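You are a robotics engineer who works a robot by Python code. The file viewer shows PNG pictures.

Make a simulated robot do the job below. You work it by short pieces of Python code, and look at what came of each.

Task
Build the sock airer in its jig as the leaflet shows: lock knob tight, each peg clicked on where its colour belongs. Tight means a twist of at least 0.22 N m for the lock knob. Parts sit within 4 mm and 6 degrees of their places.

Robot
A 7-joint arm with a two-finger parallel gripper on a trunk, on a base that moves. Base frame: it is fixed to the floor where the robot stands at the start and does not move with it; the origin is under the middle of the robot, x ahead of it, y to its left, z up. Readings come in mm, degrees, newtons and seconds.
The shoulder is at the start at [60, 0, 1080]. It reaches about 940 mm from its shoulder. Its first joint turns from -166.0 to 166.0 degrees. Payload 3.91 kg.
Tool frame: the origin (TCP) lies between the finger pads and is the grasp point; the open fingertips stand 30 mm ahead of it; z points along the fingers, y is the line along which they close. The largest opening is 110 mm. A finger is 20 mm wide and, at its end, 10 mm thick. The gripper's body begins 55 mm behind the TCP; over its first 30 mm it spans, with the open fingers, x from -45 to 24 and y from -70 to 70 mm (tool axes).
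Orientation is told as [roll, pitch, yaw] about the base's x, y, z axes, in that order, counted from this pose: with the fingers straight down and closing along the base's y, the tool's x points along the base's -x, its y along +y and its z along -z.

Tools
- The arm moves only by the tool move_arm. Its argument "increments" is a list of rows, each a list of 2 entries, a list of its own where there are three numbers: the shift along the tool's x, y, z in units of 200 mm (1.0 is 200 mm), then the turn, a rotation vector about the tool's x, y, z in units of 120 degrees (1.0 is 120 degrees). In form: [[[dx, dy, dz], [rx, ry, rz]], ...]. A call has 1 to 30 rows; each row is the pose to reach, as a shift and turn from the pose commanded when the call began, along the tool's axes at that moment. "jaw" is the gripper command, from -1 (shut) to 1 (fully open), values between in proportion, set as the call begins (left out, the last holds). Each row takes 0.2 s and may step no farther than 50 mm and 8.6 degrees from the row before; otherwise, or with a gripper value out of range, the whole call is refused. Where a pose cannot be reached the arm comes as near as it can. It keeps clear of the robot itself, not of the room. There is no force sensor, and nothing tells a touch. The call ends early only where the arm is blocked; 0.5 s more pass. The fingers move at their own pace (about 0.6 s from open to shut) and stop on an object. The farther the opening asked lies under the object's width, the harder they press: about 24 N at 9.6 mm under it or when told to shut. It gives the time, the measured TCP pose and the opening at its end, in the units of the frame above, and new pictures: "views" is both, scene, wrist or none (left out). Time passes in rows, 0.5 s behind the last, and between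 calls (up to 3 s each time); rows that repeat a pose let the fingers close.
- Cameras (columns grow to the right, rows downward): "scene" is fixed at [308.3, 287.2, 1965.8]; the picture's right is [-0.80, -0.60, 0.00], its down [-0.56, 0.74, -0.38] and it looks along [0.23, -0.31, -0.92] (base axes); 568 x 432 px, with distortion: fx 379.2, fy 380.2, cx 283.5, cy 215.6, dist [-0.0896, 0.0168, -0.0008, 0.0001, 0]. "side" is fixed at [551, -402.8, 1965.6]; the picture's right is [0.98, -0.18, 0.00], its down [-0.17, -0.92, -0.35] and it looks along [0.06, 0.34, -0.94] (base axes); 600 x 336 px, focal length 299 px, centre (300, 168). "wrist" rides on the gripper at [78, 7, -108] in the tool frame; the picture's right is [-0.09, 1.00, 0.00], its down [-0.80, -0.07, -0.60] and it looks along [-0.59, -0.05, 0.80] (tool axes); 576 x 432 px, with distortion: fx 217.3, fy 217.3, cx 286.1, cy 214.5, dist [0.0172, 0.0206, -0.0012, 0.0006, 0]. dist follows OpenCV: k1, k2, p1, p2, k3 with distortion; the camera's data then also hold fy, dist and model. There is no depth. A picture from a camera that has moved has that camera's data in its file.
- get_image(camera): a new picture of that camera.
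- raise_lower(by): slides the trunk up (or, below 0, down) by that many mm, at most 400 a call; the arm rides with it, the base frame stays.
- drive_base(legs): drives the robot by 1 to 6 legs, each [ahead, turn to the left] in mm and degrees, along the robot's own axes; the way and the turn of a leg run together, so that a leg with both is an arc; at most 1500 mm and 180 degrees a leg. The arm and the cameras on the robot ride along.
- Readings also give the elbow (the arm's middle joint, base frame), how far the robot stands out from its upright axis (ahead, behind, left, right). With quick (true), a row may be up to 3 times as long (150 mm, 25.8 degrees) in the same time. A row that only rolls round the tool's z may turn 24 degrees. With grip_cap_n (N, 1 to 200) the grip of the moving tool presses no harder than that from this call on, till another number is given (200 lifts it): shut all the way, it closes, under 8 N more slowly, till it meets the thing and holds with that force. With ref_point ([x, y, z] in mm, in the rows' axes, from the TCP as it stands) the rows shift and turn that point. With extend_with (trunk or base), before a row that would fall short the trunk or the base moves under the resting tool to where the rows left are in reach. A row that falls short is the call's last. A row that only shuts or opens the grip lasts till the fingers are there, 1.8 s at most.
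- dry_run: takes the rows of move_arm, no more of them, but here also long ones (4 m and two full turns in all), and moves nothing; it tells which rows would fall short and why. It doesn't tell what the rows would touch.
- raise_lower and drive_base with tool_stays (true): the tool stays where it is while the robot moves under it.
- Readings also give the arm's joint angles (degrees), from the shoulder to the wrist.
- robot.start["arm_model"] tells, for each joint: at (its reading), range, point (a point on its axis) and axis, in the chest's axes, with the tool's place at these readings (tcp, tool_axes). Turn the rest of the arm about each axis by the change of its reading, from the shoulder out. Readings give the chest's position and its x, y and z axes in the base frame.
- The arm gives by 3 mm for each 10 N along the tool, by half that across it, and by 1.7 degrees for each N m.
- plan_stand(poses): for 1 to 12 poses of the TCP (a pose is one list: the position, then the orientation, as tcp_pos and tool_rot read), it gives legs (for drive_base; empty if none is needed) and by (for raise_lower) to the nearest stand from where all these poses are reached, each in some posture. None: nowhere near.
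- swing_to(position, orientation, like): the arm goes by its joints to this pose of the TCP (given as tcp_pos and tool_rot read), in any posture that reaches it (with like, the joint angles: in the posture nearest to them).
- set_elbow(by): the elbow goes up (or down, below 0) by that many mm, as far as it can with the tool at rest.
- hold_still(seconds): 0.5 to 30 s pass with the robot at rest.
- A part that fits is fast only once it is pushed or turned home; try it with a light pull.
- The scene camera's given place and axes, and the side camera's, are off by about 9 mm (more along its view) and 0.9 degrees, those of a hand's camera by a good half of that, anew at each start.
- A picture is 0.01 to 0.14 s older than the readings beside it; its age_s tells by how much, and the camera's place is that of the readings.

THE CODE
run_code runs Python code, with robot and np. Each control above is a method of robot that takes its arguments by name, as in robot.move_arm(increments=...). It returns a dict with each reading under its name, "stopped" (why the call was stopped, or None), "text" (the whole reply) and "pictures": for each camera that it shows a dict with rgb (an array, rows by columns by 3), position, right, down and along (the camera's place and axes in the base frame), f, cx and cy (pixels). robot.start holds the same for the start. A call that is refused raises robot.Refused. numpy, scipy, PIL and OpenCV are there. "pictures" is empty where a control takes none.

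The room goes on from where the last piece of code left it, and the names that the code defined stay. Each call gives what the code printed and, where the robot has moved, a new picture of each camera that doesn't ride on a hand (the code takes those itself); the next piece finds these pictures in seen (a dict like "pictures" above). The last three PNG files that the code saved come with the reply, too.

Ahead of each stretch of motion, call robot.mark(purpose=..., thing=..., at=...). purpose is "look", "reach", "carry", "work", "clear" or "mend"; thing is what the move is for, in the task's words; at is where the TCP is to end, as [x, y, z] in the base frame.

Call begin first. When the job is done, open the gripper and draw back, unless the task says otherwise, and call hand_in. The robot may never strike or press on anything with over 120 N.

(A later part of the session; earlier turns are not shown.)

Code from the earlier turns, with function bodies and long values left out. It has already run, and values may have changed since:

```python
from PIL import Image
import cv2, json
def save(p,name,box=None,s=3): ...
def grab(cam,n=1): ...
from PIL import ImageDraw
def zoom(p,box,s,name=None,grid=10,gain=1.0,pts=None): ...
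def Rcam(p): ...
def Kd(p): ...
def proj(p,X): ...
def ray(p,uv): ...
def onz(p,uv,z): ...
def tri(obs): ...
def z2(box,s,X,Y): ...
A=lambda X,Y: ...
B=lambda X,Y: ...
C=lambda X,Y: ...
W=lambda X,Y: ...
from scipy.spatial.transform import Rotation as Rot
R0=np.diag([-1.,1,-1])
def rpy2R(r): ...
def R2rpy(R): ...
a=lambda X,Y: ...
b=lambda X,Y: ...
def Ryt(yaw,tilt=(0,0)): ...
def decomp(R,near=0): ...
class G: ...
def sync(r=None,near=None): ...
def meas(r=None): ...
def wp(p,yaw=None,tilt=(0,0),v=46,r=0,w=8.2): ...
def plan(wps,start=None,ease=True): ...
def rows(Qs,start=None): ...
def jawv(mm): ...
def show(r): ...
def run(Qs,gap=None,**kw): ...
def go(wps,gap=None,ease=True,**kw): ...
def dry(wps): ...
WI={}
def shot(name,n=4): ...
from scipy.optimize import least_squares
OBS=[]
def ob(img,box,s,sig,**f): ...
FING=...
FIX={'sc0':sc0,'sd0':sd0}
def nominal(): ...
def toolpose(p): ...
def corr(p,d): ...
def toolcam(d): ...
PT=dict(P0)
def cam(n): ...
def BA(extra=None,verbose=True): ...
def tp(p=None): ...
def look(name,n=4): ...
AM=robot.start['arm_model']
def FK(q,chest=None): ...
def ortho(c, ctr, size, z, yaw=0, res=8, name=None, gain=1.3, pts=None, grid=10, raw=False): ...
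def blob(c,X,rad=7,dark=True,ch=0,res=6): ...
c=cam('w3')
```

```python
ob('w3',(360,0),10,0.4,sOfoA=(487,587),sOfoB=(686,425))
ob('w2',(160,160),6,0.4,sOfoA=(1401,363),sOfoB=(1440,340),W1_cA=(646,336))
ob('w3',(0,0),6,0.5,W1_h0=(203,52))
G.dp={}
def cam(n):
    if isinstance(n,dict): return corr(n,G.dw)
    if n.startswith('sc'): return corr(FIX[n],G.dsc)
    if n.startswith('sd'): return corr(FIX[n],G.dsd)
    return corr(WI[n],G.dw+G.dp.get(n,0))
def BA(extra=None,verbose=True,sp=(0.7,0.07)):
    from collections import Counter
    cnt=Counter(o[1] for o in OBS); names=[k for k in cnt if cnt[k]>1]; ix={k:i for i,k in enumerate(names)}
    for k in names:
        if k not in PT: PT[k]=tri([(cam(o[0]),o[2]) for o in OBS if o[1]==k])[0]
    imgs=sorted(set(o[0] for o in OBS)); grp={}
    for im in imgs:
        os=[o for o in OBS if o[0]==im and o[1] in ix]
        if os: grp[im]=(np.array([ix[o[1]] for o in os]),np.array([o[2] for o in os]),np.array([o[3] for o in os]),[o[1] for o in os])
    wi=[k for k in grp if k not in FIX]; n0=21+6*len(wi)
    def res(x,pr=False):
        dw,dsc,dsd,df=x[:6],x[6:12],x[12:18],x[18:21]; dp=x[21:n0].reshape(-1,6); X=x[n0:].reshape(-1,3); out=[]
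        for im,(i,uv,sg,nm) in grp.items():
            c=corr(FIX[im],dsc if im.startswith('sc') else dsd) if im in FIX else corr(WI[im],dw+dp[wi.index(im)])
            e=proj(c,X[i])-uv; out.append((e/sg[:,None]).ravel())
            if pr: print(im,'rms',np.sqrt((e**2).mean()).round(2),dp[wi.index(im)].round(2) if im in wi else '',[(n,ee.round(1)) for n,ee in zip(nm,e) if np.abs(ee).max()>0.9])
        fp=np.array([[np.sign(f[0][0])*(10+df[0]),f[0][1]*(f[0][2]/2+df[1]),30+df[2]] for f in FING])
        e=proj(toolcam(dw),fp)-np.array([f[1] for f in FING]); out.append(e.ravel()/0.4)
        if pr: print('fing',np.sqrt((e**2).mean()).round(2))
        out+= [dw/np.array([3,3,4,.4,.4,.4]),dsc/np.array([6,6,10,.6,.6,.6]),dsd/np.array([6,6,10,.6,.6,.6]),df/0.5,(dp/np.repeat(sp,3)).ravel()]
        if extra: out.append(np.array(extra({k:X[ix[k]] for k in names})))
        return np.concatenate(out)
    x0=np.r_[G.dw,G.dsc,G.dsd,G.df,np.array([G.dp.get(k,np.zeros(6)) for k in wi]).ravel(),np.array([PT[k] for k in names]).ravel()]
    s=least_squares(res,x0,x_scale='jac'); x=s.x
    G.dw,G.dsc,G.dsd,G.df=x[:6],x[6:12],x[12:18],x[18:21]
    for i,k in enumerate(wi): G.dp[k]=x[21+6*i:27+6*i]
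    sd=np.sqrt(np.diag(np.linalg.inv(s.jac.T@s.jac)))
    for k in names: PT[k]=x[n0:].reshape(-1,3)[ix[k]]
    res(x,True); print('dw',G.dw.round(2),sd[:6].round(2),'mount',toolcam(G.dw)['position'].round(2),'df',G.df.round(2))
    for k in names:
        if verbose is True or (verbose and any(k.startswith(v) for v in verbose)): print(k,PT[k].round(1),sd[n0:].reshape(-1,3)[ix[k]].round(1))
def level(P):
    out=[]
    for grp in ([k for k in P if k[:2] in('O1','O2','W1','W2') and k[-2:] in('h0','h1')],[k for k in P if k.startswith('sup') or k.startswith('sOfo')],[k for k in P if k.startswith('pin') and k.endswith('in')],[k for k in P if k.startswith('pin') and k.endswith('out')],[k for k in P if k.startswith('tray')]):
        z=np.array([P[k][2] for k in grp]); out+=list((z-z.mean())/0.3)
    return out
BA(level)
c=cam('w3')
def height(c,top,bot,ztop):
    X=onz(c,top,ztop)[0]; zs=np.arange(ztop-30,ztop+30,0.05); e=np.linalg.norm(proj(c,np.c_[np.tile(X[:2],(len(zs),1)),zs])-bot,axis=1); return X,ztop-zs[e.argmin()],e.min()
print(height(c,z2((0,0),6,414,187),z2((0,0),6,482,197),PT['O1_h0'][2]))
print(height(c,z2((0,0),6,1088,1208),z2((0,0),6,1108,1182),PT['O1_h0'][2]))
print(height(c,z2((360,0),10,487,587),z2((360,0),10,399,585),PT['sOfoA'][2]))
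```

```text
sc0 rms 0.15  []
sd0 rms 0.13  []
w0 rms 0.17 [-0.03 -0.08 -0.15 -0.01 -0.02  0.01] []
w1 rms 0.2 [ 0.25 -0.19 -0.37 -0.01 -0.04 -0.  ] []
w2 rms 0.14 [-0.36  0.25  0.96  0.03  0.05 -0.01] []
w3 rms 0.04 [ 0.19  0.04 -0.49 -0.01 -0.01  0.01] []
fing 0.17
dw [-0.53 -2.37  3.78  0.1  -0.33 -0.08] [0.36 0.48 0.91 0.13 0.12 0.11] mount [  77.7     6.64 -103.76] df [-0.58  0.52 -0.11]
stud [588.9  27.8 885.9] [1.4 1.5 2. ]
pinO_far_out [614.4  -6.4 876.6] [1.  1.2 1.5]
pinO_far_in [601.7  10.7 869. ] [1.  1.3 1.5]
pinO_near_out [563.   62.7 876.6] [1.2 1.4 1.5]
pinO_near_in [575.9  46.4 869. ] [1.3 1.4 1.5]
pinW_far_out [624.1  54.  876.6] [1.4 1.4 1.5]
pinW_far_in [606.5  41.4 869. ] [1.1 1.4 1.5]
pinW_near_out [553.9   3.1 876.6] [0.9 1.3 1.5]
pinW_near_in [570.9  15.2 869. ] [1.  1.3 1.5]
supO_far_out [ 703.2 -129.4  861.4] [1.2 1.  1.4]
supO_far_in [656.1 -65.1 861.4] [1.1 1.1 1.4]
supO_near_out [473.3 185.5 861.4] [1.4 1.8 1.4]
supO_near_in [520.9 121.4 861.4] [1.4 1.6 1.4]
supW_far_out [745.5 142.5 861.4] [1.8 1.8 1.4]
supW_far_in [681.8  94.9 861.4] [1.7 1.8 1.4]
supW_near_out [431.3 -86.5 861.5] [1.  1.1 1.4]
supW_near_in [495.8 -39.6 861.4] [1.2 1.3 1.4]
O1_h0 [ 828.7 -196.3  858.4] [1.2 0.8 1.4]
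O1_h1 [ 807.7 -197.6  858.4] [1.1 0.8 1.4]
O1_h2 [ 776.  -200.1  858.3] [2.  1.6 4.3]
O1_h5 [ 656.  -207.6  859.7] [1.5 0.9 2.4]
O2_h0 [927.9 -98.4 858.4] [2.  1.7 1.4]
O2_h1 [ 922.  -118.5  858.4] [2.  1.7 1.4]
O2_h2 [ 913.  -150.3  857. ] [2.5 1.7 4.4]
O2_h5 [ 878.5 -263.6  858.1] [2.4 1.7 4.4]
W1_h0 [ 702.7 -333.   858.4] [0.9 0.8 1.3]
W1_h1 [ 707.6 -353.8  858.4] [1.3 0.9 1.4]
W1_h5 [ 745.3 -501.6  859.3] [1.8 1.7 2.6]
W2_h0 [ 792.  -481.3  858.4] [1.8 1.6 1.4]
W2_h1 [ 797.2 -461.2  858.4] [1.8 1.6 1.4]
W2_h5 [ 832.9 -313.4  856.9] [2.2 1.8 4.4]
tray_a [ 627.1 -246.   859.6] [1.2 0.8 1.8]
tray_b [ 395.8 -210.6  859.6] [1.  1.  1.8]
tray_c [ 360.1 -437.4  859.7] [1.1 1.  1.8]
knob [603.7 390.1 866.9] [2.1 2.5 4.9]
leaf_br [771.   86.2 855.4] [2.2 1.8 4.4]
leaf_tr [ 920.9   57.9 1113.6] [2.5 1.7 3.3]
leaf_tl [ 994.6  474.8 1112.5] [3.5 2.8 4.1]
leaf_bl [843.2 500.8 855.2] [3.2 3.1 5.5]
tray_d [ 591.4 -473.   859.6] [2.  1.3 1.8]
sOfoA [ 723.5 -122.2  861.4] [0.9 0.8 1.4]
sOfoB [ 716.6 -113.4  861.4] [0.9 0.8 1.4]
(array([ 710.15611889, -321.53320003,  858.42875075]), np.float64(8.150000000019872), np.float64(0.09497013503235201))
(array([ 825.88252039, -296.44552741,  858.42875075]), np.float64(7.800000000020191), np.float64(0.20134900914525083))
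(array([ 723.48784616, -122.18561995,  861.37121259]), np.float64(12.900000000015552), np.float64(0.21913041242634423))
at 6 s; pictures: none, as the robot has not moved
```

```python
G.cmd=tp()
go([wp([793.7,-198.5,881.3],3.8,v=20)])
p=look('w4'); c=cam('w4')
for k in ('O1_h0','O1_h1'):
    X,d=blob(c,PT[k]); print(k,X.round(1),d.round(2)); OBS.append(('w4',k,proj(c,X)[0],0.3))
zoom(p,(200,100,400,270),6,'a.png',gain=1.3)
e=tp()-G.cmd
if np.abs(e[:3]).max()<4:
    run([G.cmd],gap=0)
    p=look('w5'); c=cam('w5')
    for k in ('O1_h0','O1_h1'):
        X,d=blob(c,PT[k]); print(k,X.round(1),d.round(2))
    zoom(p,(200,0,400,270),5,'b.png',gain=1.3)
```

```text
t 6.7 meas [ 7.904e+02 -1.956e+02  8.822e+02  3.900e+00  2.800e-01  3.200e-01] cmd [ 793.7 -198.5  881.3    3.8    0.     0. ] gap 46.0 q [-148.4, -69.4, -127.0, 64.9, -53.1, 69.0, 6.6] stopped None
w4 pose [ 7.9000e+02 -1.9643e+02  8.8240e+02  3.9000e+00  2.4000e-01  2.2000e-01] -cmd [-3.7   2.07  1.1   0.1   0.24  0.22]
O1_h0 [ 829.2 -196.   858.4] 6.82
O1_h1 [ 807.9 -197.4  858.4] 7.03
t 7.5 meas [ 7.907e+02 -1.960e+02  8.823e+02  3.900e+00  2.800e-01  3.200e-01] cmd [ 793.7 -198.5  881.3    3.8    0.     0. ] gap 18.9 q [-148.4, -69.5, -127.0, 64.7, -53.1, 69.1, 6.5] stopped None
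w5 pose [ 7.9038e+02 -1.9678e+02  8.8249e+02  3.8900e+00  2.2000e-01  2.3000e-01] -cmd [-3.32  1.72  1.19  0.09  0.22  0.23]
O1_h0 [ 828.8 -194.   858.4] 6.84
O1_h1 [ 807.7 -195.2  858.4] 7.11
at 8 s; pictures: scene, side, a.png, b.png
```

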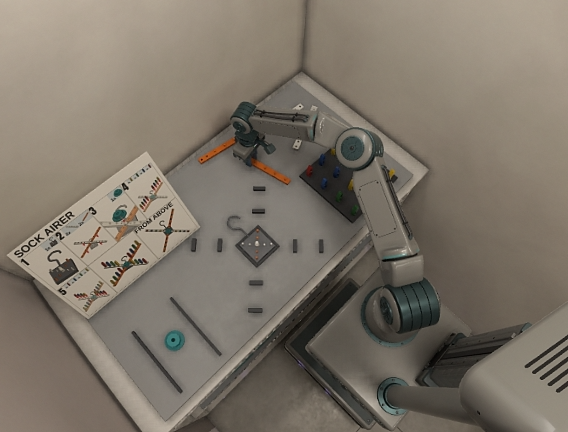

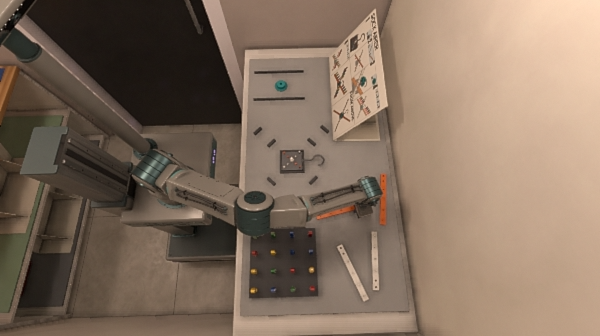

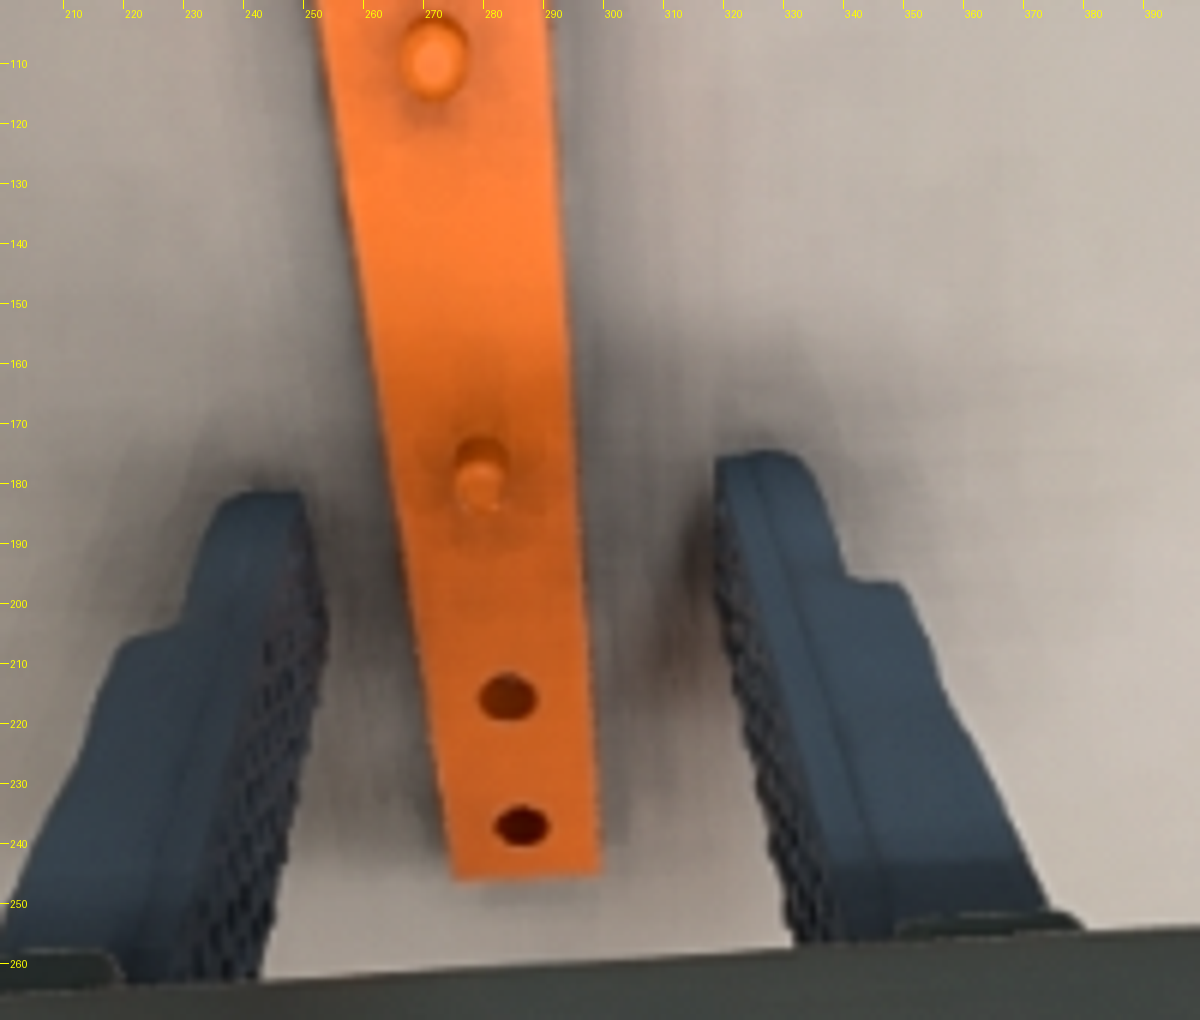

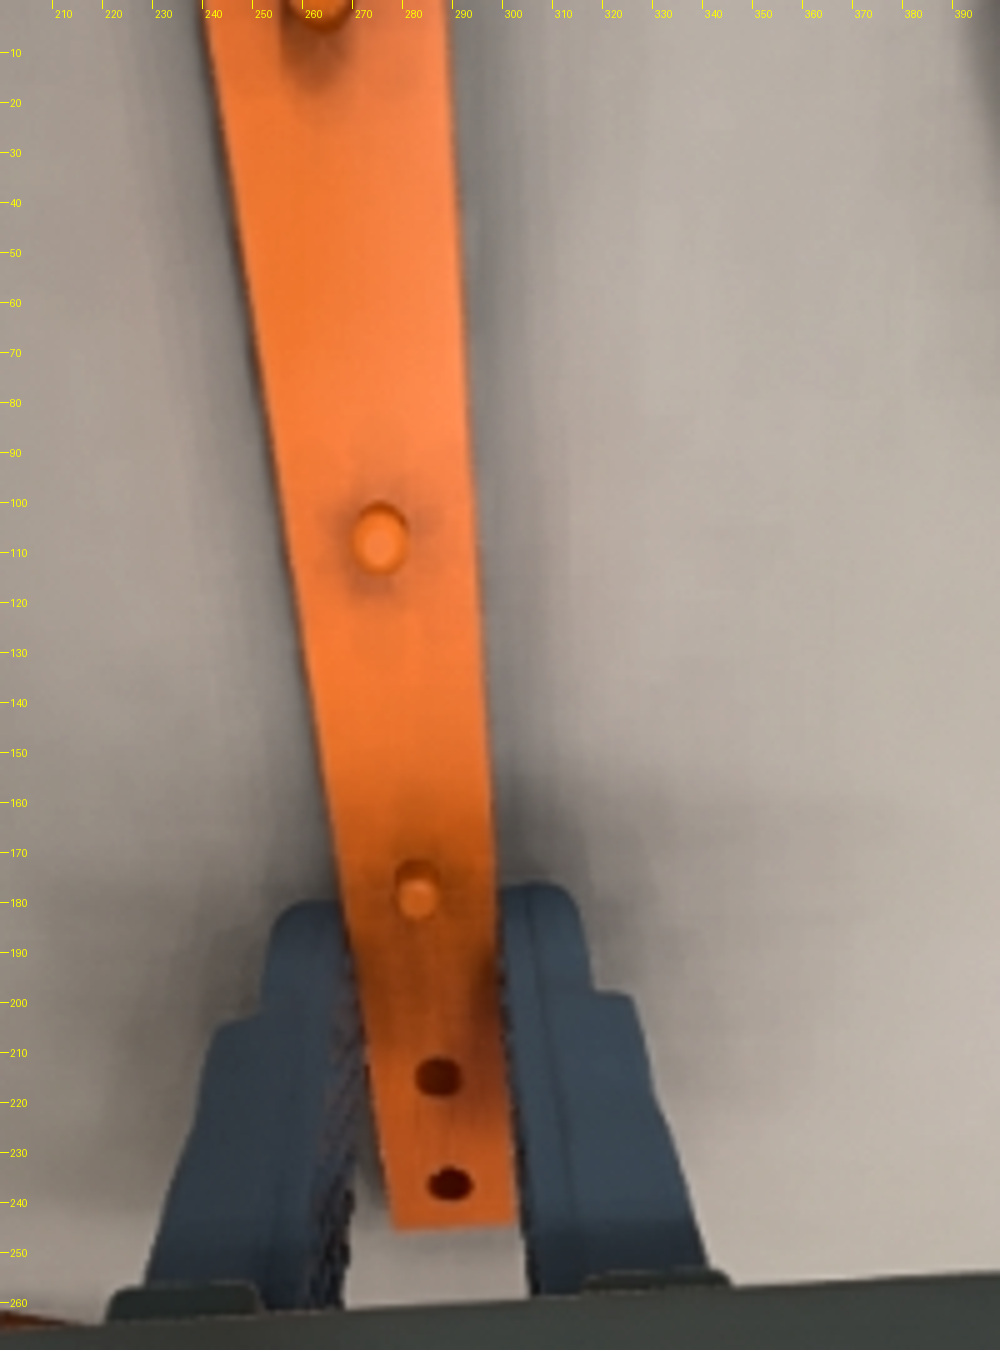

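```python
G.cmd=G.cmd-np.array([4.47,-3.12,-0.75,-0.17,-0.23,-0.03])
robot.mark(purpose='carry',thing='first orange arm onto the hub pins',at=[553,77,893.5])
go([wp([789,-195,945],4,v=30,r=45),wp([622,-16,945],-53.4)])
p=look('w6',8); c=cam('w6'); save(p,'a.png',None,2.5)
ortho(c,(589,28),(150,150),869,yaw=-8.4,res=8,name='b.png',pts=[PT[k] for k in PT if k.startswith('pin') or k=='stud'])
```

```text
t 10.1 meas [ 6.225e+02 -1.690e+01  9.441e+02 -5.340e+01  1.800e-01 -2.400e-01] cmd [622.  -16.  945.  -53.4   0.    0. ] gap 18.9 q [-143.7, -44.7, -119.6, 112.7, -49.5, 53.4, 94.7] stopped None
w6 pose [ 6.2192e+02 -1.8250e+01  9.4411e+02 -5.3380e+01  1.4000e-01 -1.0000e-01] -cmd [-0.08 -2.25 -0.89  0.02  0.14 -0.1 ]
at 10 s; pictures: scene, side, a.png, b.png
```

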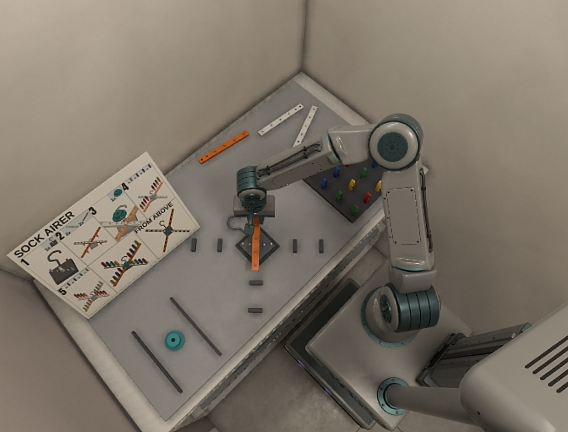

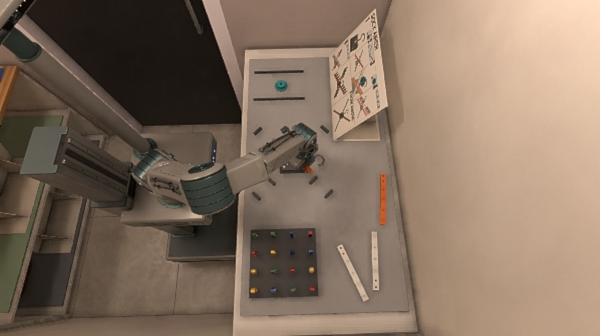

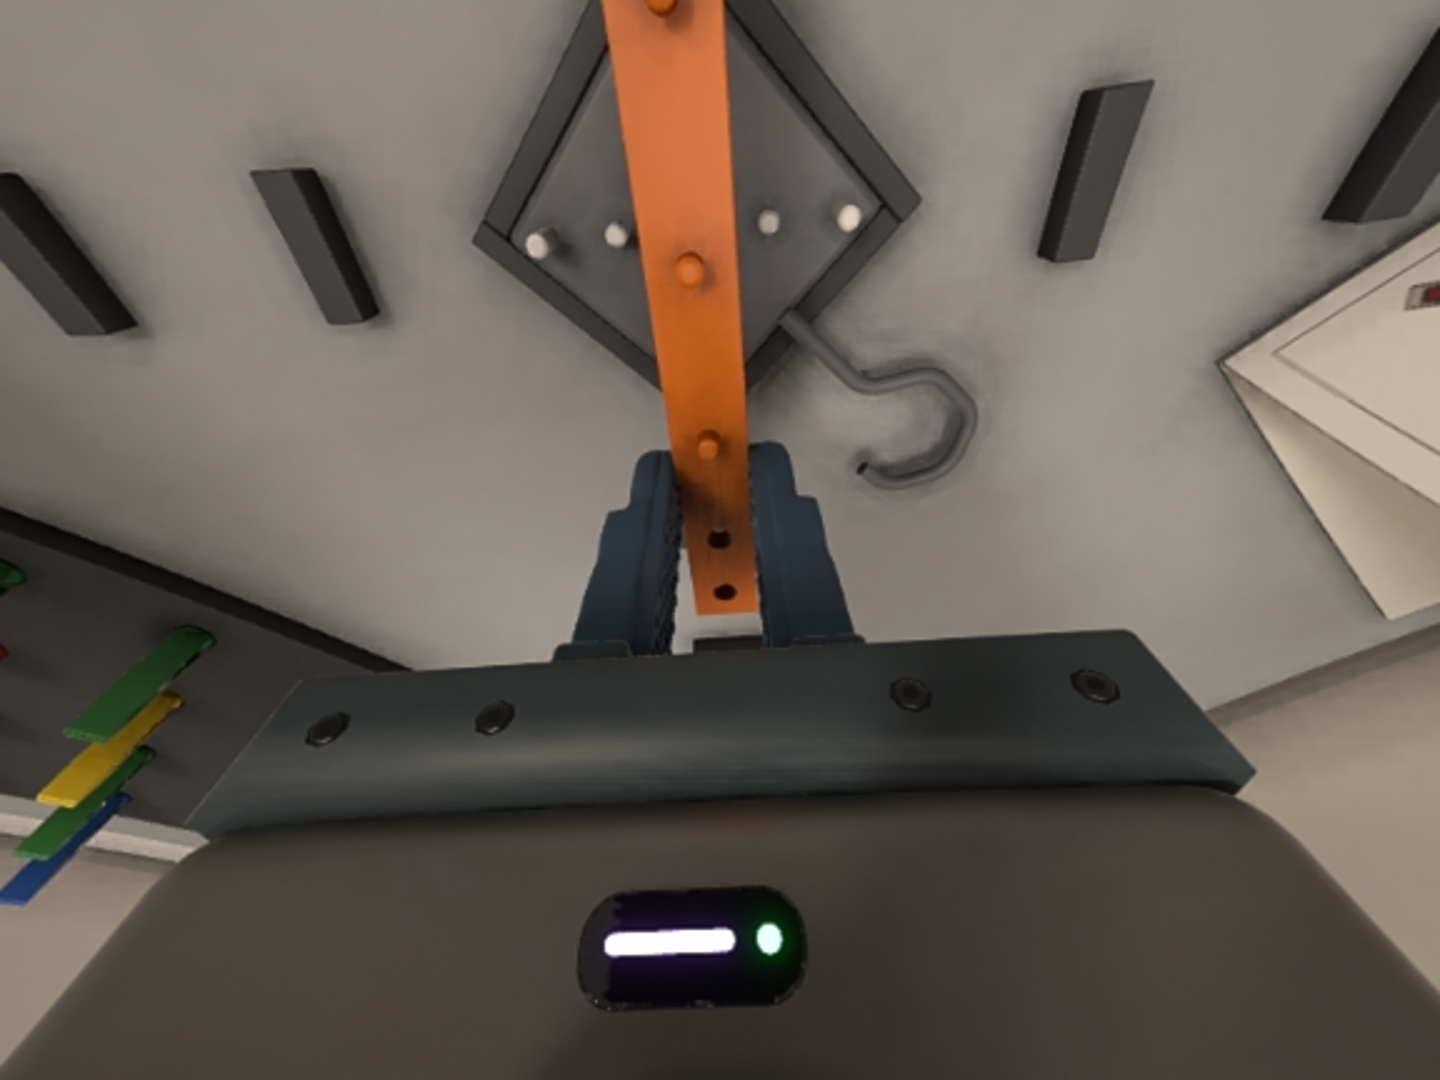

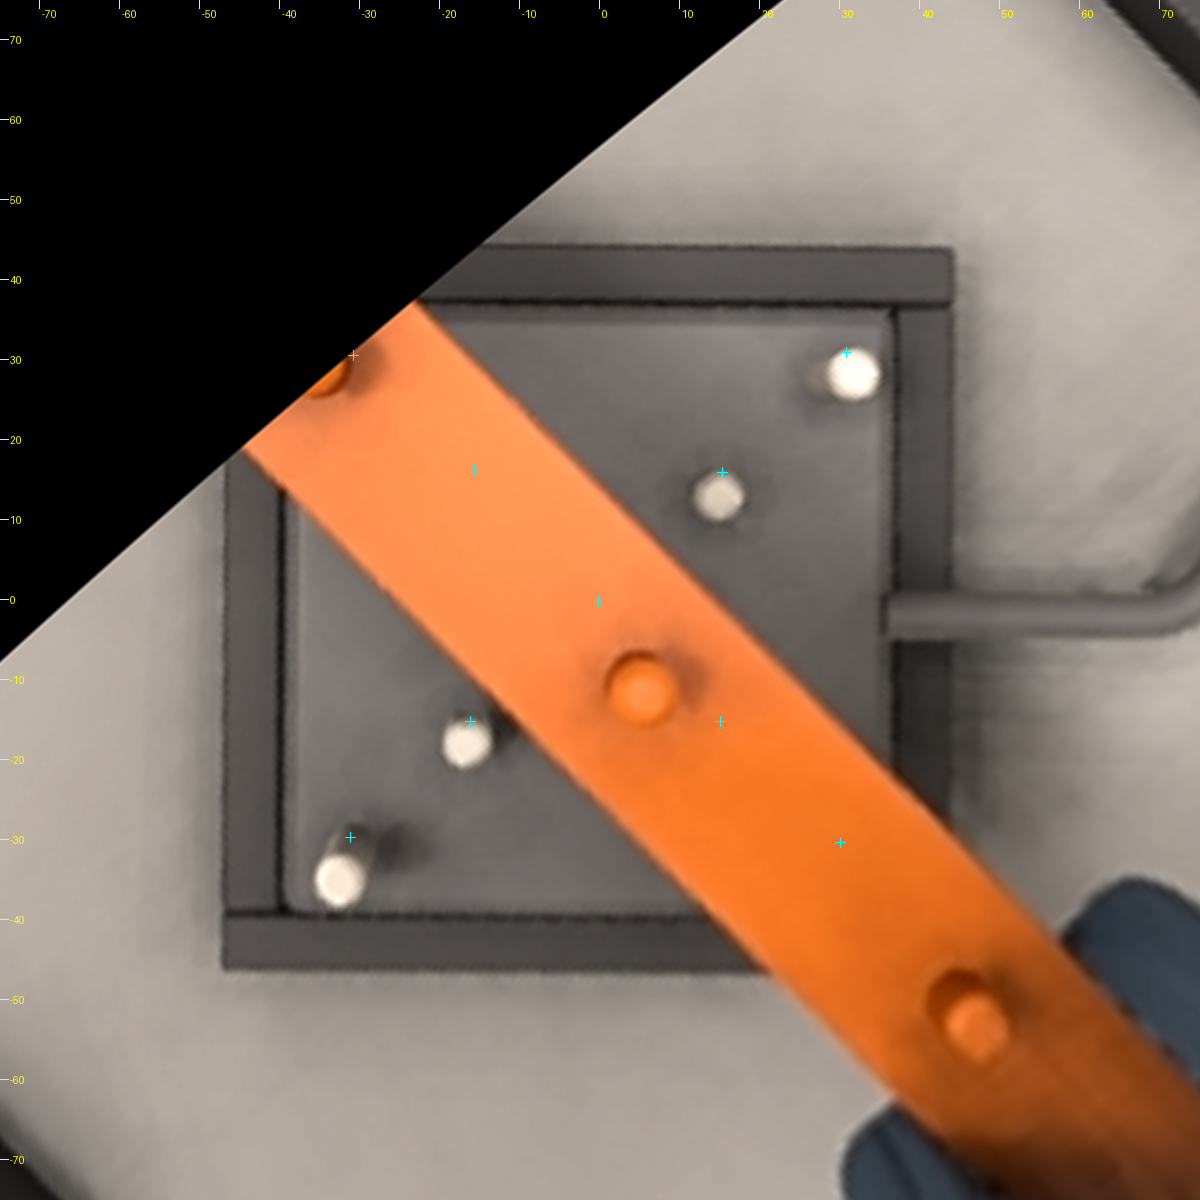

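```python
c=cam('w6')
for k in ('pinW_far_out','pinW_far_in','pinW_near_in','pinW_near_out'):
    X,d=blob(c,PT[k]+[-1,-2.5,0],rad=5.5,dark=False,ch=1); print(k,X.round(1),d.round(2)); OBS.append(('w6',k,proj(c,X)[0],0.3))
zoom(WI['w6'],(180,0,380,170),7,'a.png',gain=1.6)
zoom(WI['w6'],(400,10,576,160),7,'b.png',gain=1.6)
zoom(WI['w6'],(0,50,170,150),8,'c.png',gain=1.6)
```

```text
pinW_far_out [622.7  51.2 876.6] 5.63
pinW_far_in [605.8  38.5 869. ] 5.2
pinW_near_in [569.7  12.6 869. ] 5.34
pinW_near_out [5.528e+02 2.000e-01 8.766e+02] 5.78
at 10 s; pictures: a.png, b.png, c.png
```

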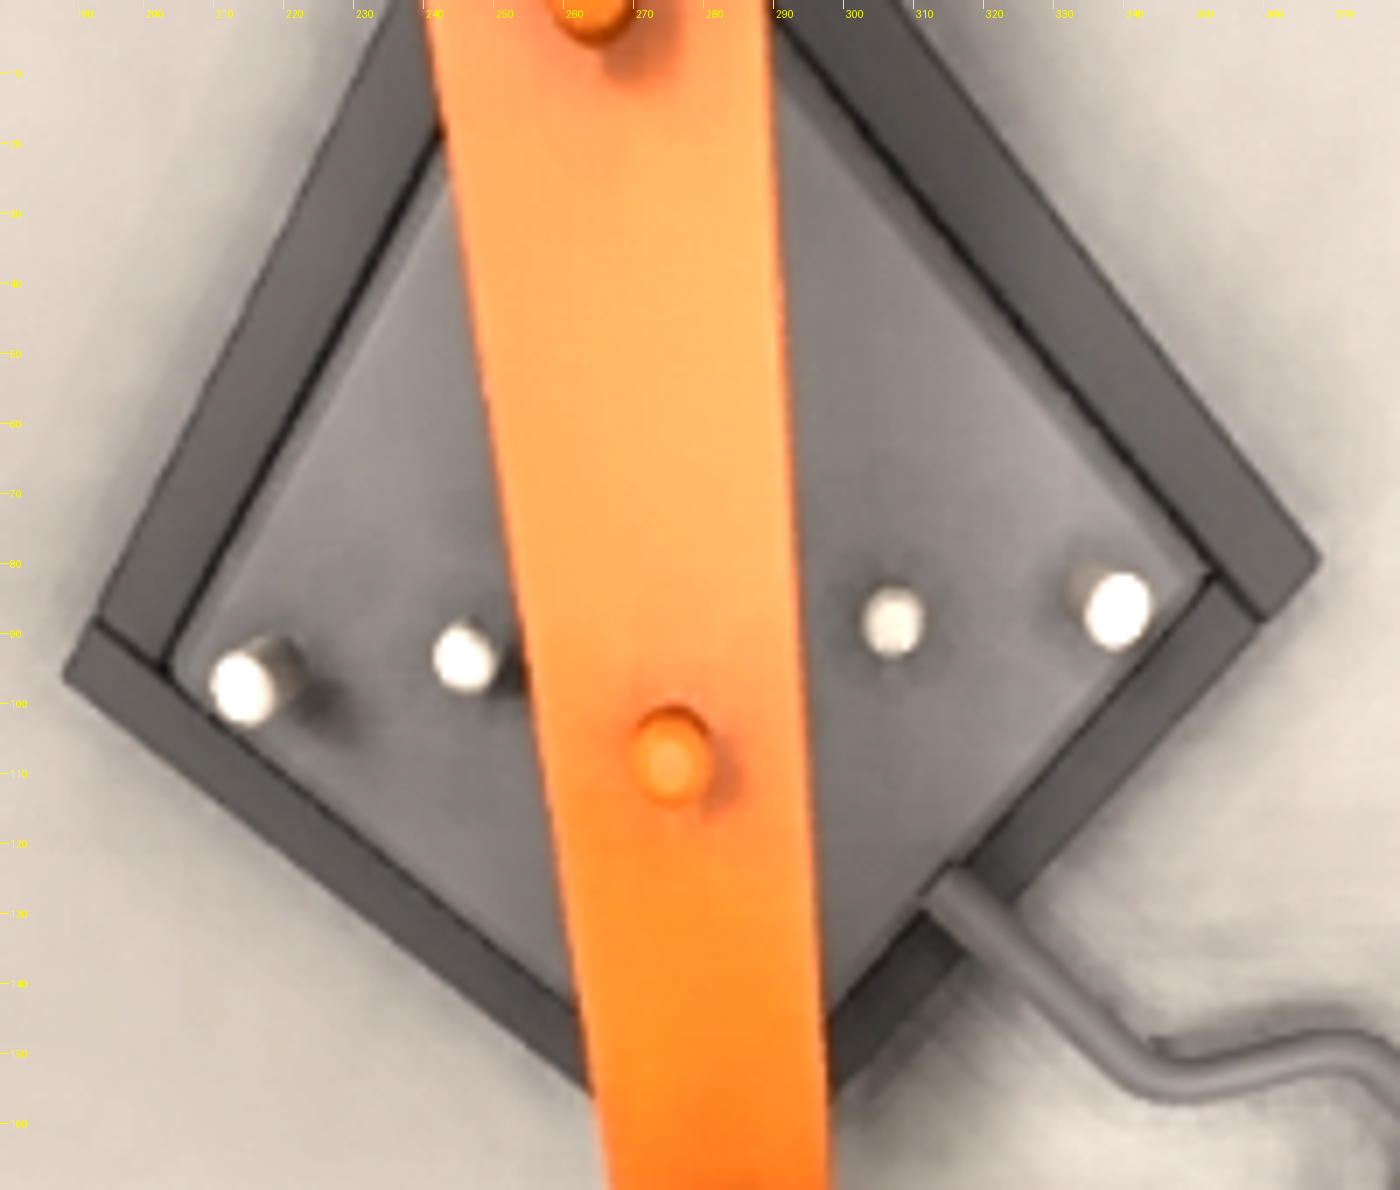

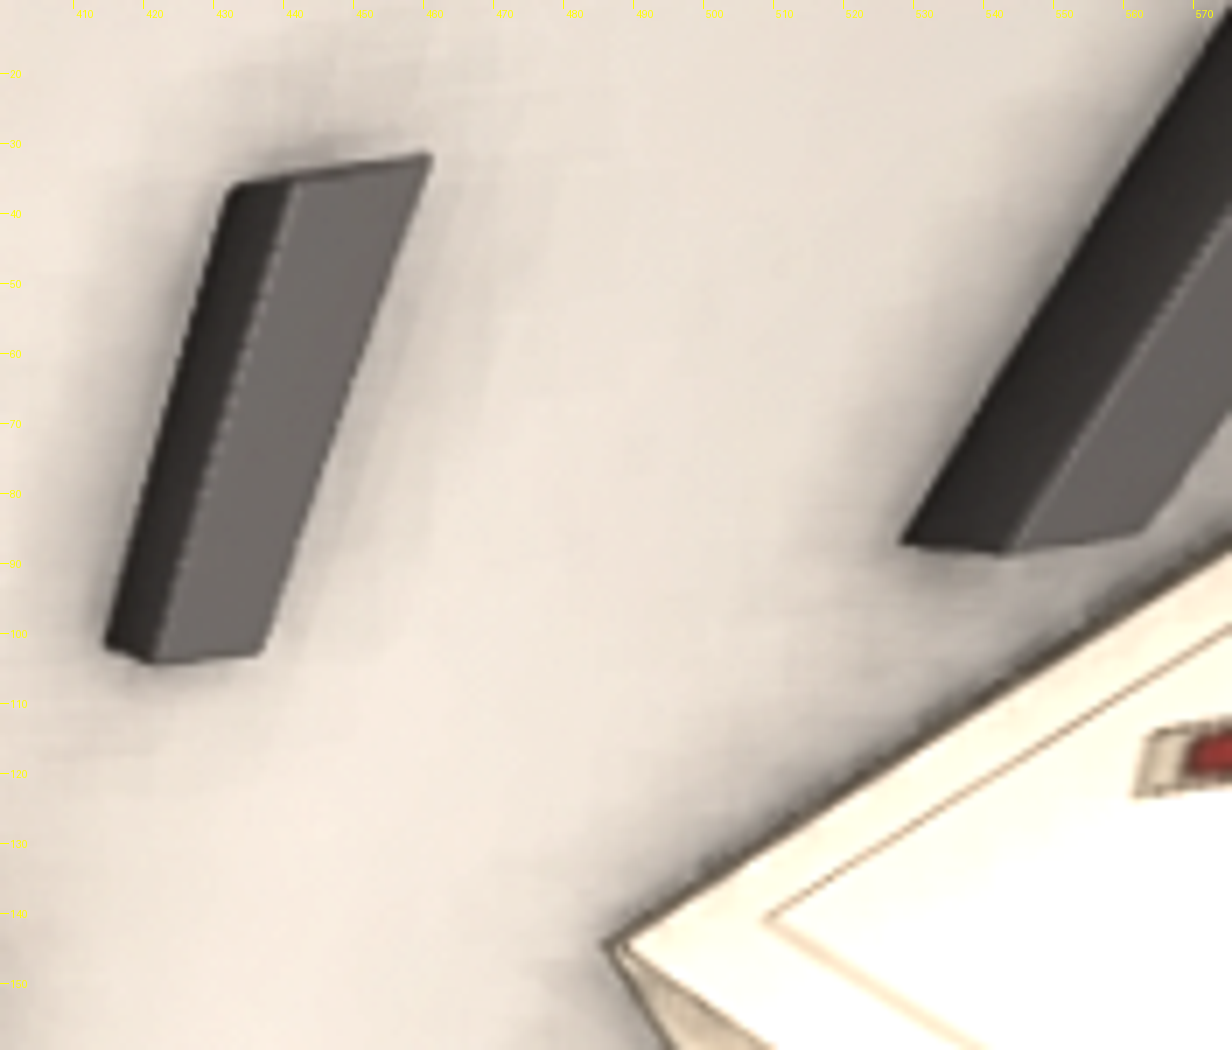

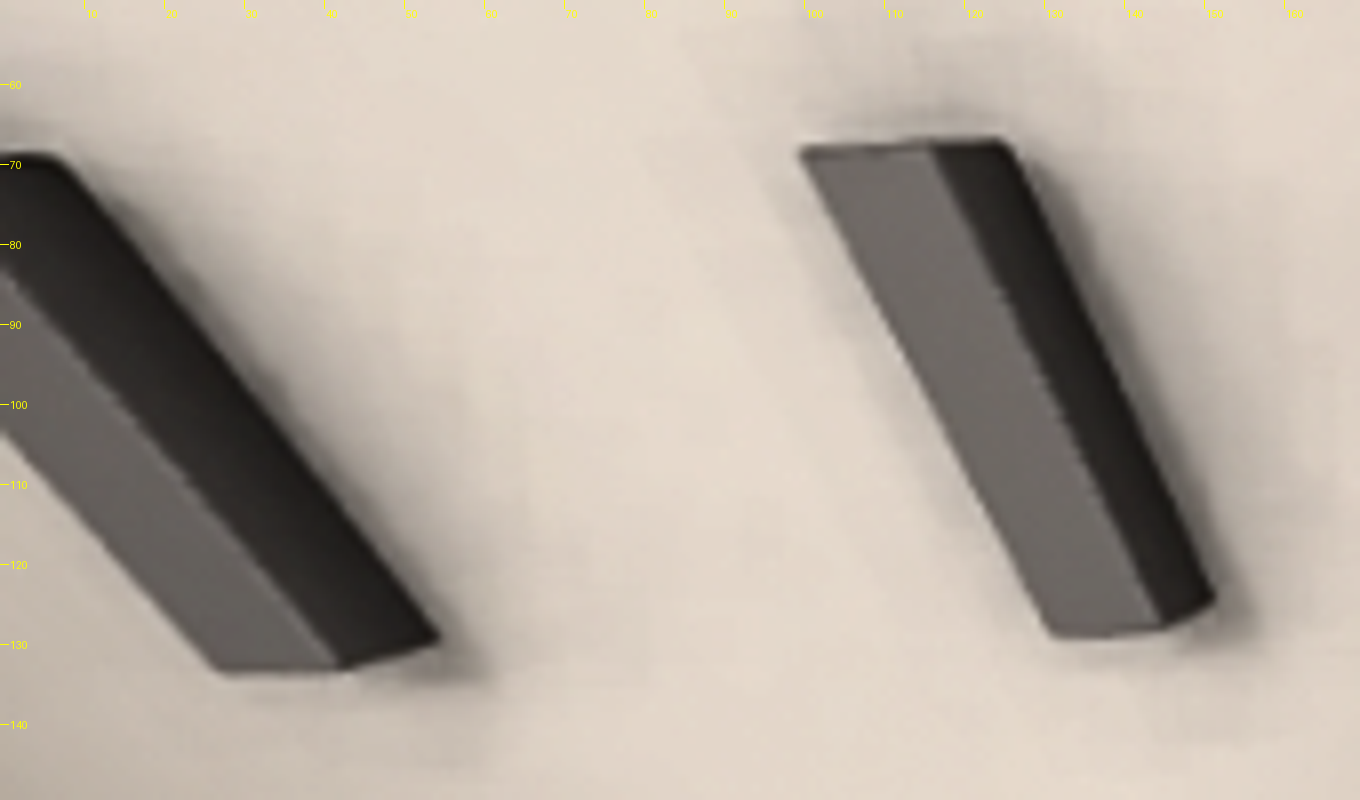

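```python
from scipy.ndimage import map_coordinates, gaussian_filter1d
np.set_printoptions(suppress=True,linewidth=160)
JM=dict(cx=588.,cy=26.5,th=36.4,z=849.6,r1=115.,r2=195.,a=6.,b=20.,h=12.,J=46.5,Jh=8.,hx=0.,hy=0.,hth=0.,ri=22.,ro=43.,zi=19.5,zo=27.)
def E(deg): return np.array([np.cos(np.radians(deg)),np.sin(np.radians(deg)),0.])
SG=np.array([[i,j,k] for i in(-1,1) for j in(-1,1) for k in(0,1)],float)
def boxes(m):
    out=[]; c=np.array([m['cx'],m['cy'],m['z']])
    for k in range(4):
        for r in (m['r1'],m['r2']):
            t=m['th']+90*k; out.append(c+r*E(t)+SG@np.array([m['a']*E(t),m['b']*E(t+90),[0,0,m['h']]]))
    t=m['th']-45; out.append(c+SG@np.array([m['J']*E(t),m['J']*E(t+90),[0,0,m['Jh']]]))
    return np.array(out)
def pins(m):
    c=np.array([m['cx']+m['hx'],m['cy']+m['hy'],m['z']]); P={}
    for k,n in enumerate(('W_far','O_near','W_near','O_far')):
        t=m['th']+m['hth']+90*k
        P['pin'+n+'_in']=c+m['ri']*E(t)+[0,0,m['zi']]; P['pin'+n+'_out']=c+m['ro']*E(t)+[0,0,m['zo']]
    return P
def sil(c,V):
    from scipy.spatial import ConvexHull
    Y=(V-c['position'])@Rcam(c).T
    if (Y[:,2]<20).any() or (np.abs(Y[:,:2]/Y[:,2:]).max()>1.9): return []
    h=ConvexHull(Y[:,:2]/Y[:,2:]).vertices; return [(h[i],h[(i+1)%len(h)]) for i in range(len(h))]
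def edgeobs(c,m,rng=3.0,step=3.0):
    rgb=c['rgb'].astype(float); g=rgb.mean(2); B_=boxes(m); out=[]
    for bi,V in enumerate(B_):
        for i,j in sil(c,V):
            if SG[i,2]!=SG[j,2]: continue
            a,b=proj(c,V[[i,j]]); L=np.linalg.norm(b-a)
            if L<7: continue
            ts=np.arange(2.5,L-2.4,step)/L
            if not len(ts): continue
            X=V[i]+ts[:,None]*(V[j]-V[i]); uv=proj(c,X); d=proj(c,X+0.01*(V[j]-V[i]))-uv; d/=np.linalg.norm(d,axis=1,keepdims=True)
            n=np.c_[d[:,1],-d[:,0]]
            if np.mean(np.sum(n*(uv-proj(c,V.mean(0))),1))<0: n=-n
            s=np.arange(-rng-2,rng+2.01,0.25)
            for t,u,nn in zip(ts,uv,n):
                if not(6<u[0]<569 and 6<u[1]<252): continue
                xy=u+s[:,None]*nn; pr=map_coordinates(g,[xy[:,1],xy[:,0]],order=3 if 0 else 1)
                gr=gaussian_filter1d(pr,2,order=1); k=8+np.argmax(gr[8:-8])
                if k<=8 or k>=len(s)-9: continue
                ci=rgb[int(round(xy[k-8,1])),int(round(xy[k-8,0]))]; co=rgb[int(round(xy[k+8,1])),int(round(xy[k+8,0]))]
                if co.mean()-ci.mean()<22 or np.ptp(ci)>9 or np.ptp(co)>22 or ci[2]>ci[0]+3 or ci.mean()>95 or co.mean()<75: continue
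                o=0.5*(gr[k-1]-gr[k+1])/(gr[k-1]-2*gr[k]+gr[k+1])
                out.append([bi,i,j,t,*(u+(s[k]+0.25*o)*nn),*nn])
    return np.array(out).reshape(-1,8)
def edgeres(c,B_,e):
    bi,i,j=e[:,:3].astype(int).T; X=B_[bi,i]+e[:,3:4]*(B_[bi,j]-B_[bi,i])
    return np.sum((proj(c,X)-e[:,4:6])*e[:,6:8],1)
JI=['w0','w1','w2','w3','w4','w6']; EO={}
def JBA(iters=(5,3,2),sp=(0.7,0.08),fix=()):
    keys=[k for k in JM if k not in fix]; 
    for rng in iters:
        for n in JI: EO[n]=edgeobs(cam(n),JM,rng)
        po=[o for o in OBS if o[0] in JI and o[1].startswith('pin')]
        from collections import Counter
        cnt=Counter(o[1] for o in OBS if o[0] in JI and not o[1].startswith(('pin','sup','stud')) and o[1][-2:] not in('h2','h3','h4','h5')); fn=[k for k in cnt if cnt[k]>1]
        fo=[o for o in OBS if o[0] in JI and o[1] in fn]
        nk=len(keys); n0=nk+9+6*len(JI)
        def res(x,pr=False):
            m=dict(JM); m.update(zip(keys,x[:nk])); dw=x[nk:nk+6]; df=x[nk+6:nk+9]; dp=x[nk+9:n0].reshape(-1,6); FX=x[n0:].reshape(-1,3)
            B_=boxes(m); P=pins(m); P.update(zip(fn,FX)); out=[]
            for n,d in zip(JI,dp):
                c=corr(WI[n],dw+d); e=np.zeros(1)
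                if len(EO[n]): e=edgeres(c,B_,EO[n]); out.append(e/0.5)
                oo=[o for o in po+fo if o[0]==n]; e2=np.zeros(1)
                if oo: e2=proj(c,[P[o[1]] for o in oo])-[o[2] for o in oo]; out.append((e2/np.array([o[3] for o in oo])[:,None]).ravel())
                if pr: print(n,len(EO[n]),'edge',np.sqrt((e**2).mean()).round(2),'pts',np.sqrt((e2**2).mean()).round(2),d.round(2))
            fp=np.array([[np.sign(f[0][0])*(10+df[0]),f[0][1]*(f[0][2]/2+df[1]),30+df[2]] for f in FING])
            out.append((proj(toolcam(dw),fp)-np.array([f[1] for f in FING])).ravel()/0.4)
            out+=[dw/np.array([3,3,4,.4,.4,.4]),df/0.5,(dp/np.repeat(sp,3)).ravel(),np.array([m['hx'],m['hy'],m['hth']])/0.6]
            out.append(np.array([(P[k][2]-m['z']-8)/0.3 for k in fn if k[-2:] in('h0','h1')]))
            return np.concatenate(out)
        x0=np.r_[[JM[k] for k in keys],G.dw,G.df,np.array([G.dp.get(n,np.zeros(6)) for n in JI]).ravel(),np.array([PT[k] for k in fn]).ravel()]
        s=least_squares(res,x0,loss='soft_l1',f_scale=1.0,x_scale='jac',max_nfev=25); x=s.x
        JM.update(zip(keys,x[:nk])); G.dw=x[nk:nk+6]; G.df=x[nk+6:nk+9]
        for n,d in zip(JI,x[nk+9:n0].reshape(-1,6)): G.dp[n]=d
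        PT.update(zip(fn,x[n0:].reshape(-1,3))); PT.update(pins(JM))
    res(x,True); sd=np.sqrt(np.diag(np.linalg.pinv(s.jac.T@s.jac)))
    print({k:(round(float(JM[k]),2),round(float(sd[i]),2)) for i,k in enumerate(keys)}); print('dw',G.dw.round(2),sd[nk:nk+6].round(2),'mount',toolcam(G.dw)['position'].round(2),'df',G.df.round(2))
import time; t=time.time(); JBA(); print(time.time()-t)
zoom(WI['w6'],(0,0,576,270),2.6,'a.png',gain=1.4,grid=0,pts=EO['w6'][:,4:6])
```

```text
w0 57 edge 0.1 pts 0.36 [-0.01 -0.14  0.21 -0.01  0.03  0.04]
w1 117 edge 0.11 pts 0.19 [ 0.1   0.04 -0.3  -0.01 -0.06 -0.  ]
w2 168 edge 0.19 pts 0.18 [-0.22  0.08  1.11  0.05  0.07 -0.03]
w3 21 edge 0.11 pts 0.06 [-0.03 -0.13 -1.22 -0.02 -0.01  0.03]
w4 29 edge 0.09 pts 0.03 [-0.42 -0.27  0.06 -0.01  0.02 -0.  ]
w6 261 edge 0.12 pts 0.17 [ 0.97 -0.09 -0.37 -0.01 -0.08 -0.  ]
{'cx': (588.44, 0.74), 'cy': (26.81, 0.63), 'th': (36.25, 0.12), 'z': (851.72, 1.09), 'r1': (114.83, 0.19), 'r2': (194.73, 0.32), 'a': (5.92, 0.08), 'b': (19.91, 0.07), 'h': (10.78, 0.21), 'J': (48.5, 0.1), 'Jh': (6.62, 0.28), 'hx': (-0.11, 0.11), 'hy': (-0.06, 0.11), 'hth': (-0.09, 0.14), 'ri': (22.09, 0.15), 'ro': (43.13, 0.16), 'zi': (18.28, 0.31), 'zo': (25.93, 0.34)}
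dw [-0.24 -2.58  3.26  0.18 -0.23 -0.01] [0.25 0.41 1.02 0.08 0.08 0.08] mount [  78.15    6.97 -104.05] df [-0.52  0.66 -0.06]
5.5539329051971436
at 10 s; pictures: a.png
```

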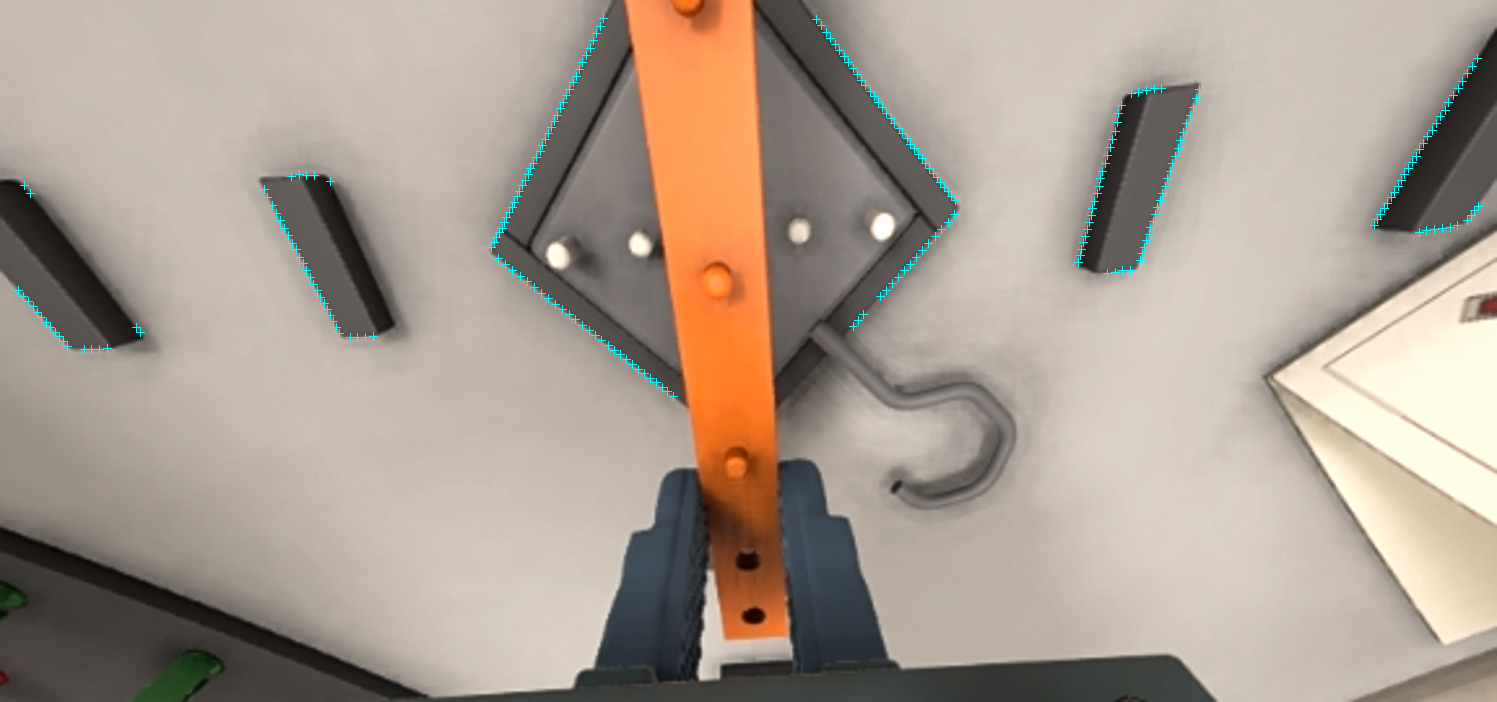

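```python
def truepose(n):
    c=cam(n); t=toolcam(G.dw); Rt=Rcam(c).T@Rcam(t); return c['position']-Rt@t['position'],Rt
def tq(n):
    x,R=truepose(n); y,t=decomp(R,G.cmd[3]); return np.r_[x,y,t]
x4,R4=truepose('w4'); print(tq('w4'),[R4.T@(PT[k]-x4) for k in('O1_h0','O1_h1')])
def flatcam(n):
    # camera in a frame where the tool is at the origin, fingers down, yaw 0
    t=toolcam(G.dw); q=dict(WI[n]); q['position']=R0@t['position']; q['right'],q['down'],q['along']=Rcam(t)@R0.T; return q
def armedges(c,zt,xs,y0=0,sl=0,half=10):
    g=c['rgb'].astype(float); out=[]
    for x in xs:
        ys=[]
        for sgn in(-1,1):
            s=y0+sl*x+sgn*(half+np.arange(-3,3.01,0.1)); uv=proj(c,np.c_[np.full(len(s),x),s,np.full(len(s),zt)])
            pr=np.array([map_coordinates(g[...,k],[uv[:,1],uv[:,0]],order=1) for k in range(3)]).T
            f=pr[:,0]; gr=-gaussian_filter1d(f,3,order=1); ys.append(s[5+np.argmax(gr[5:-5])])
        out.append([x,np.mean(ys),ys[1]-ys[0]])
    return np.array(out)
zt=-(R4.T@(PT['O1_h1']-x4))[2]
for n in('w5','w6'):
    c=flatcam(n)
    print(n,[blob(c,[x,0,zt]) for x in(17.4,38.5)])
    print(armedges(c,zt,[-80,-70,-60,-50,-30,-20,30,44]).round(2).T)
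ortho(c,(-15,0),(140,40),zt,res=10,name='a.png',gain=1.5)
```

```text
[ 789.79001687 -196.88245328  882.17750517    3.88967406    0.2267413     0.22819317] [array([-37.84799889,  -2.25763967,  22.30073724]), array([-16.80070823,  -2.17685231,  22.3911608 ])]
w5 [(array([ 16.31766106,   0.44449652, -22.3911608 ]), np.float64(7.061766693644059)), (array([ 37.31776855,   0.20186675, -22.3911608 ]), np.float64(6.7911387654441375))]
[[-80.   -70.   -60.   -50.   -30.   -20.    30.    44.  ]
 [ -0.2   -0.2   -0.15  -0.1    0.     0.05   0.25   0.7 ]
 [ 19.6   19.6   19.7   19.4   19.8   19.9   20.7   20.2 ]]
w6 [(array([ 16.52247144,   0.05019811, -22.3911608 ]), np.float64(6.6702809937413905)), (array([ 37.22935724,   0.12868155, -22.3911608 ]), np.float64(6.770275002573076))]
[[-80.   -70.   -60.   -50.   -30.   -20.    30.    44.  ]
 [ -0.25  -0.15  -0.2   -0.1    0.05  -0.5   -0.95  -0.1 ]
 [ 19.7   19.7   19.8   19.8   19.9   20.2   23.1   21.8 ]]
at 10 s; pictures: a.png
```

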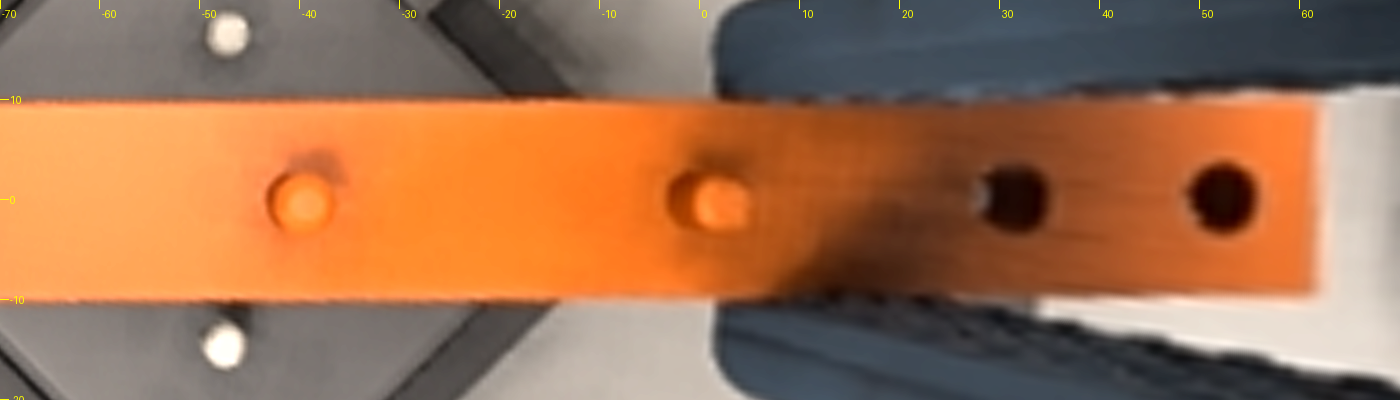

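```python
def reg(n,sp=(1.0,0.08),pr=True):
    d=G.dp.get(n,np.zeros(6)); B_=boxes(JM)
    for rng in(5,3,2):
        e=edgeobs(corr(WI[n],G.dw+d),JM,rng)
        if len(e)<5: break
        f=lambda d:np.r_[edgeres(corr(WI[n],G.dw+d),B_,e)/0.4,d/np.repeat(sp,3)]
        s=least_squares(f,d,loss='soft_l1'); d=s.x
    G.dp[n]=d; EO[n]=e
    if pr and len(e)>=5: print('reg',n,len(e),'rms',np.sqrt((edgeres(corr(WI[n],G.dw+d),B_,e)**2).mean()).round(2),'d',d.round(2),'pose',tq(n).round(2),'-cmd',(tq(n)-G.cmd).round(2))
    return tq(n)
def hubc(): return np.array([JM['cx']+JM['hx'],JM['cy']+JM['hy'],0.])
th=JM['th']+JM['hth']
T=hubc()+60.05*E(th+90)-0.15*E(th); T[2]=913; yawT=th-90-0.17; print(T,yawT)
go([wp(T+[0,0,22],yawT,r=20),wp(T,yawT,v=14)])
p=look('w7',8); q=reg('w7'); print('err',(q-np.r_[T,yawT,0,0]).round(2))
save(p,'a.png',None,2.5)
```

```text
[552.78135214  75.15054367 913.        ] -54.01856438564056
t 11.6 meas [553.9   73.1  912.8  -53.9    0.06  -0.08] cmd [552.78  75.15 913.   -54.02   0.     0.  ] gap 18.9 q [-153.1, -43.2, -119.5, 124.8, -55.9, 46.0, 116.1] stopped None
w7 pose [553.24  73.19 912.62 -53.87   0.12  -0.09] -cmd [ 0.46 -1.96 -0.38  0.15  0.12 -0.09]
reg w7 149 rms 0.11 d [ 0.09  0.48  0.35  0.01 -0.08  0.02] pose [553.79  72.8  912.64 -53.81   0.14  -0.14] -cmd [ 1.01 -2.35 -0.36  0.21  0.14 -0.14]
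err [ 1.01 -2.35 -0.36  0.21  0.14 -0.14]
at 12 s; pictures: scene, side, a.png
```

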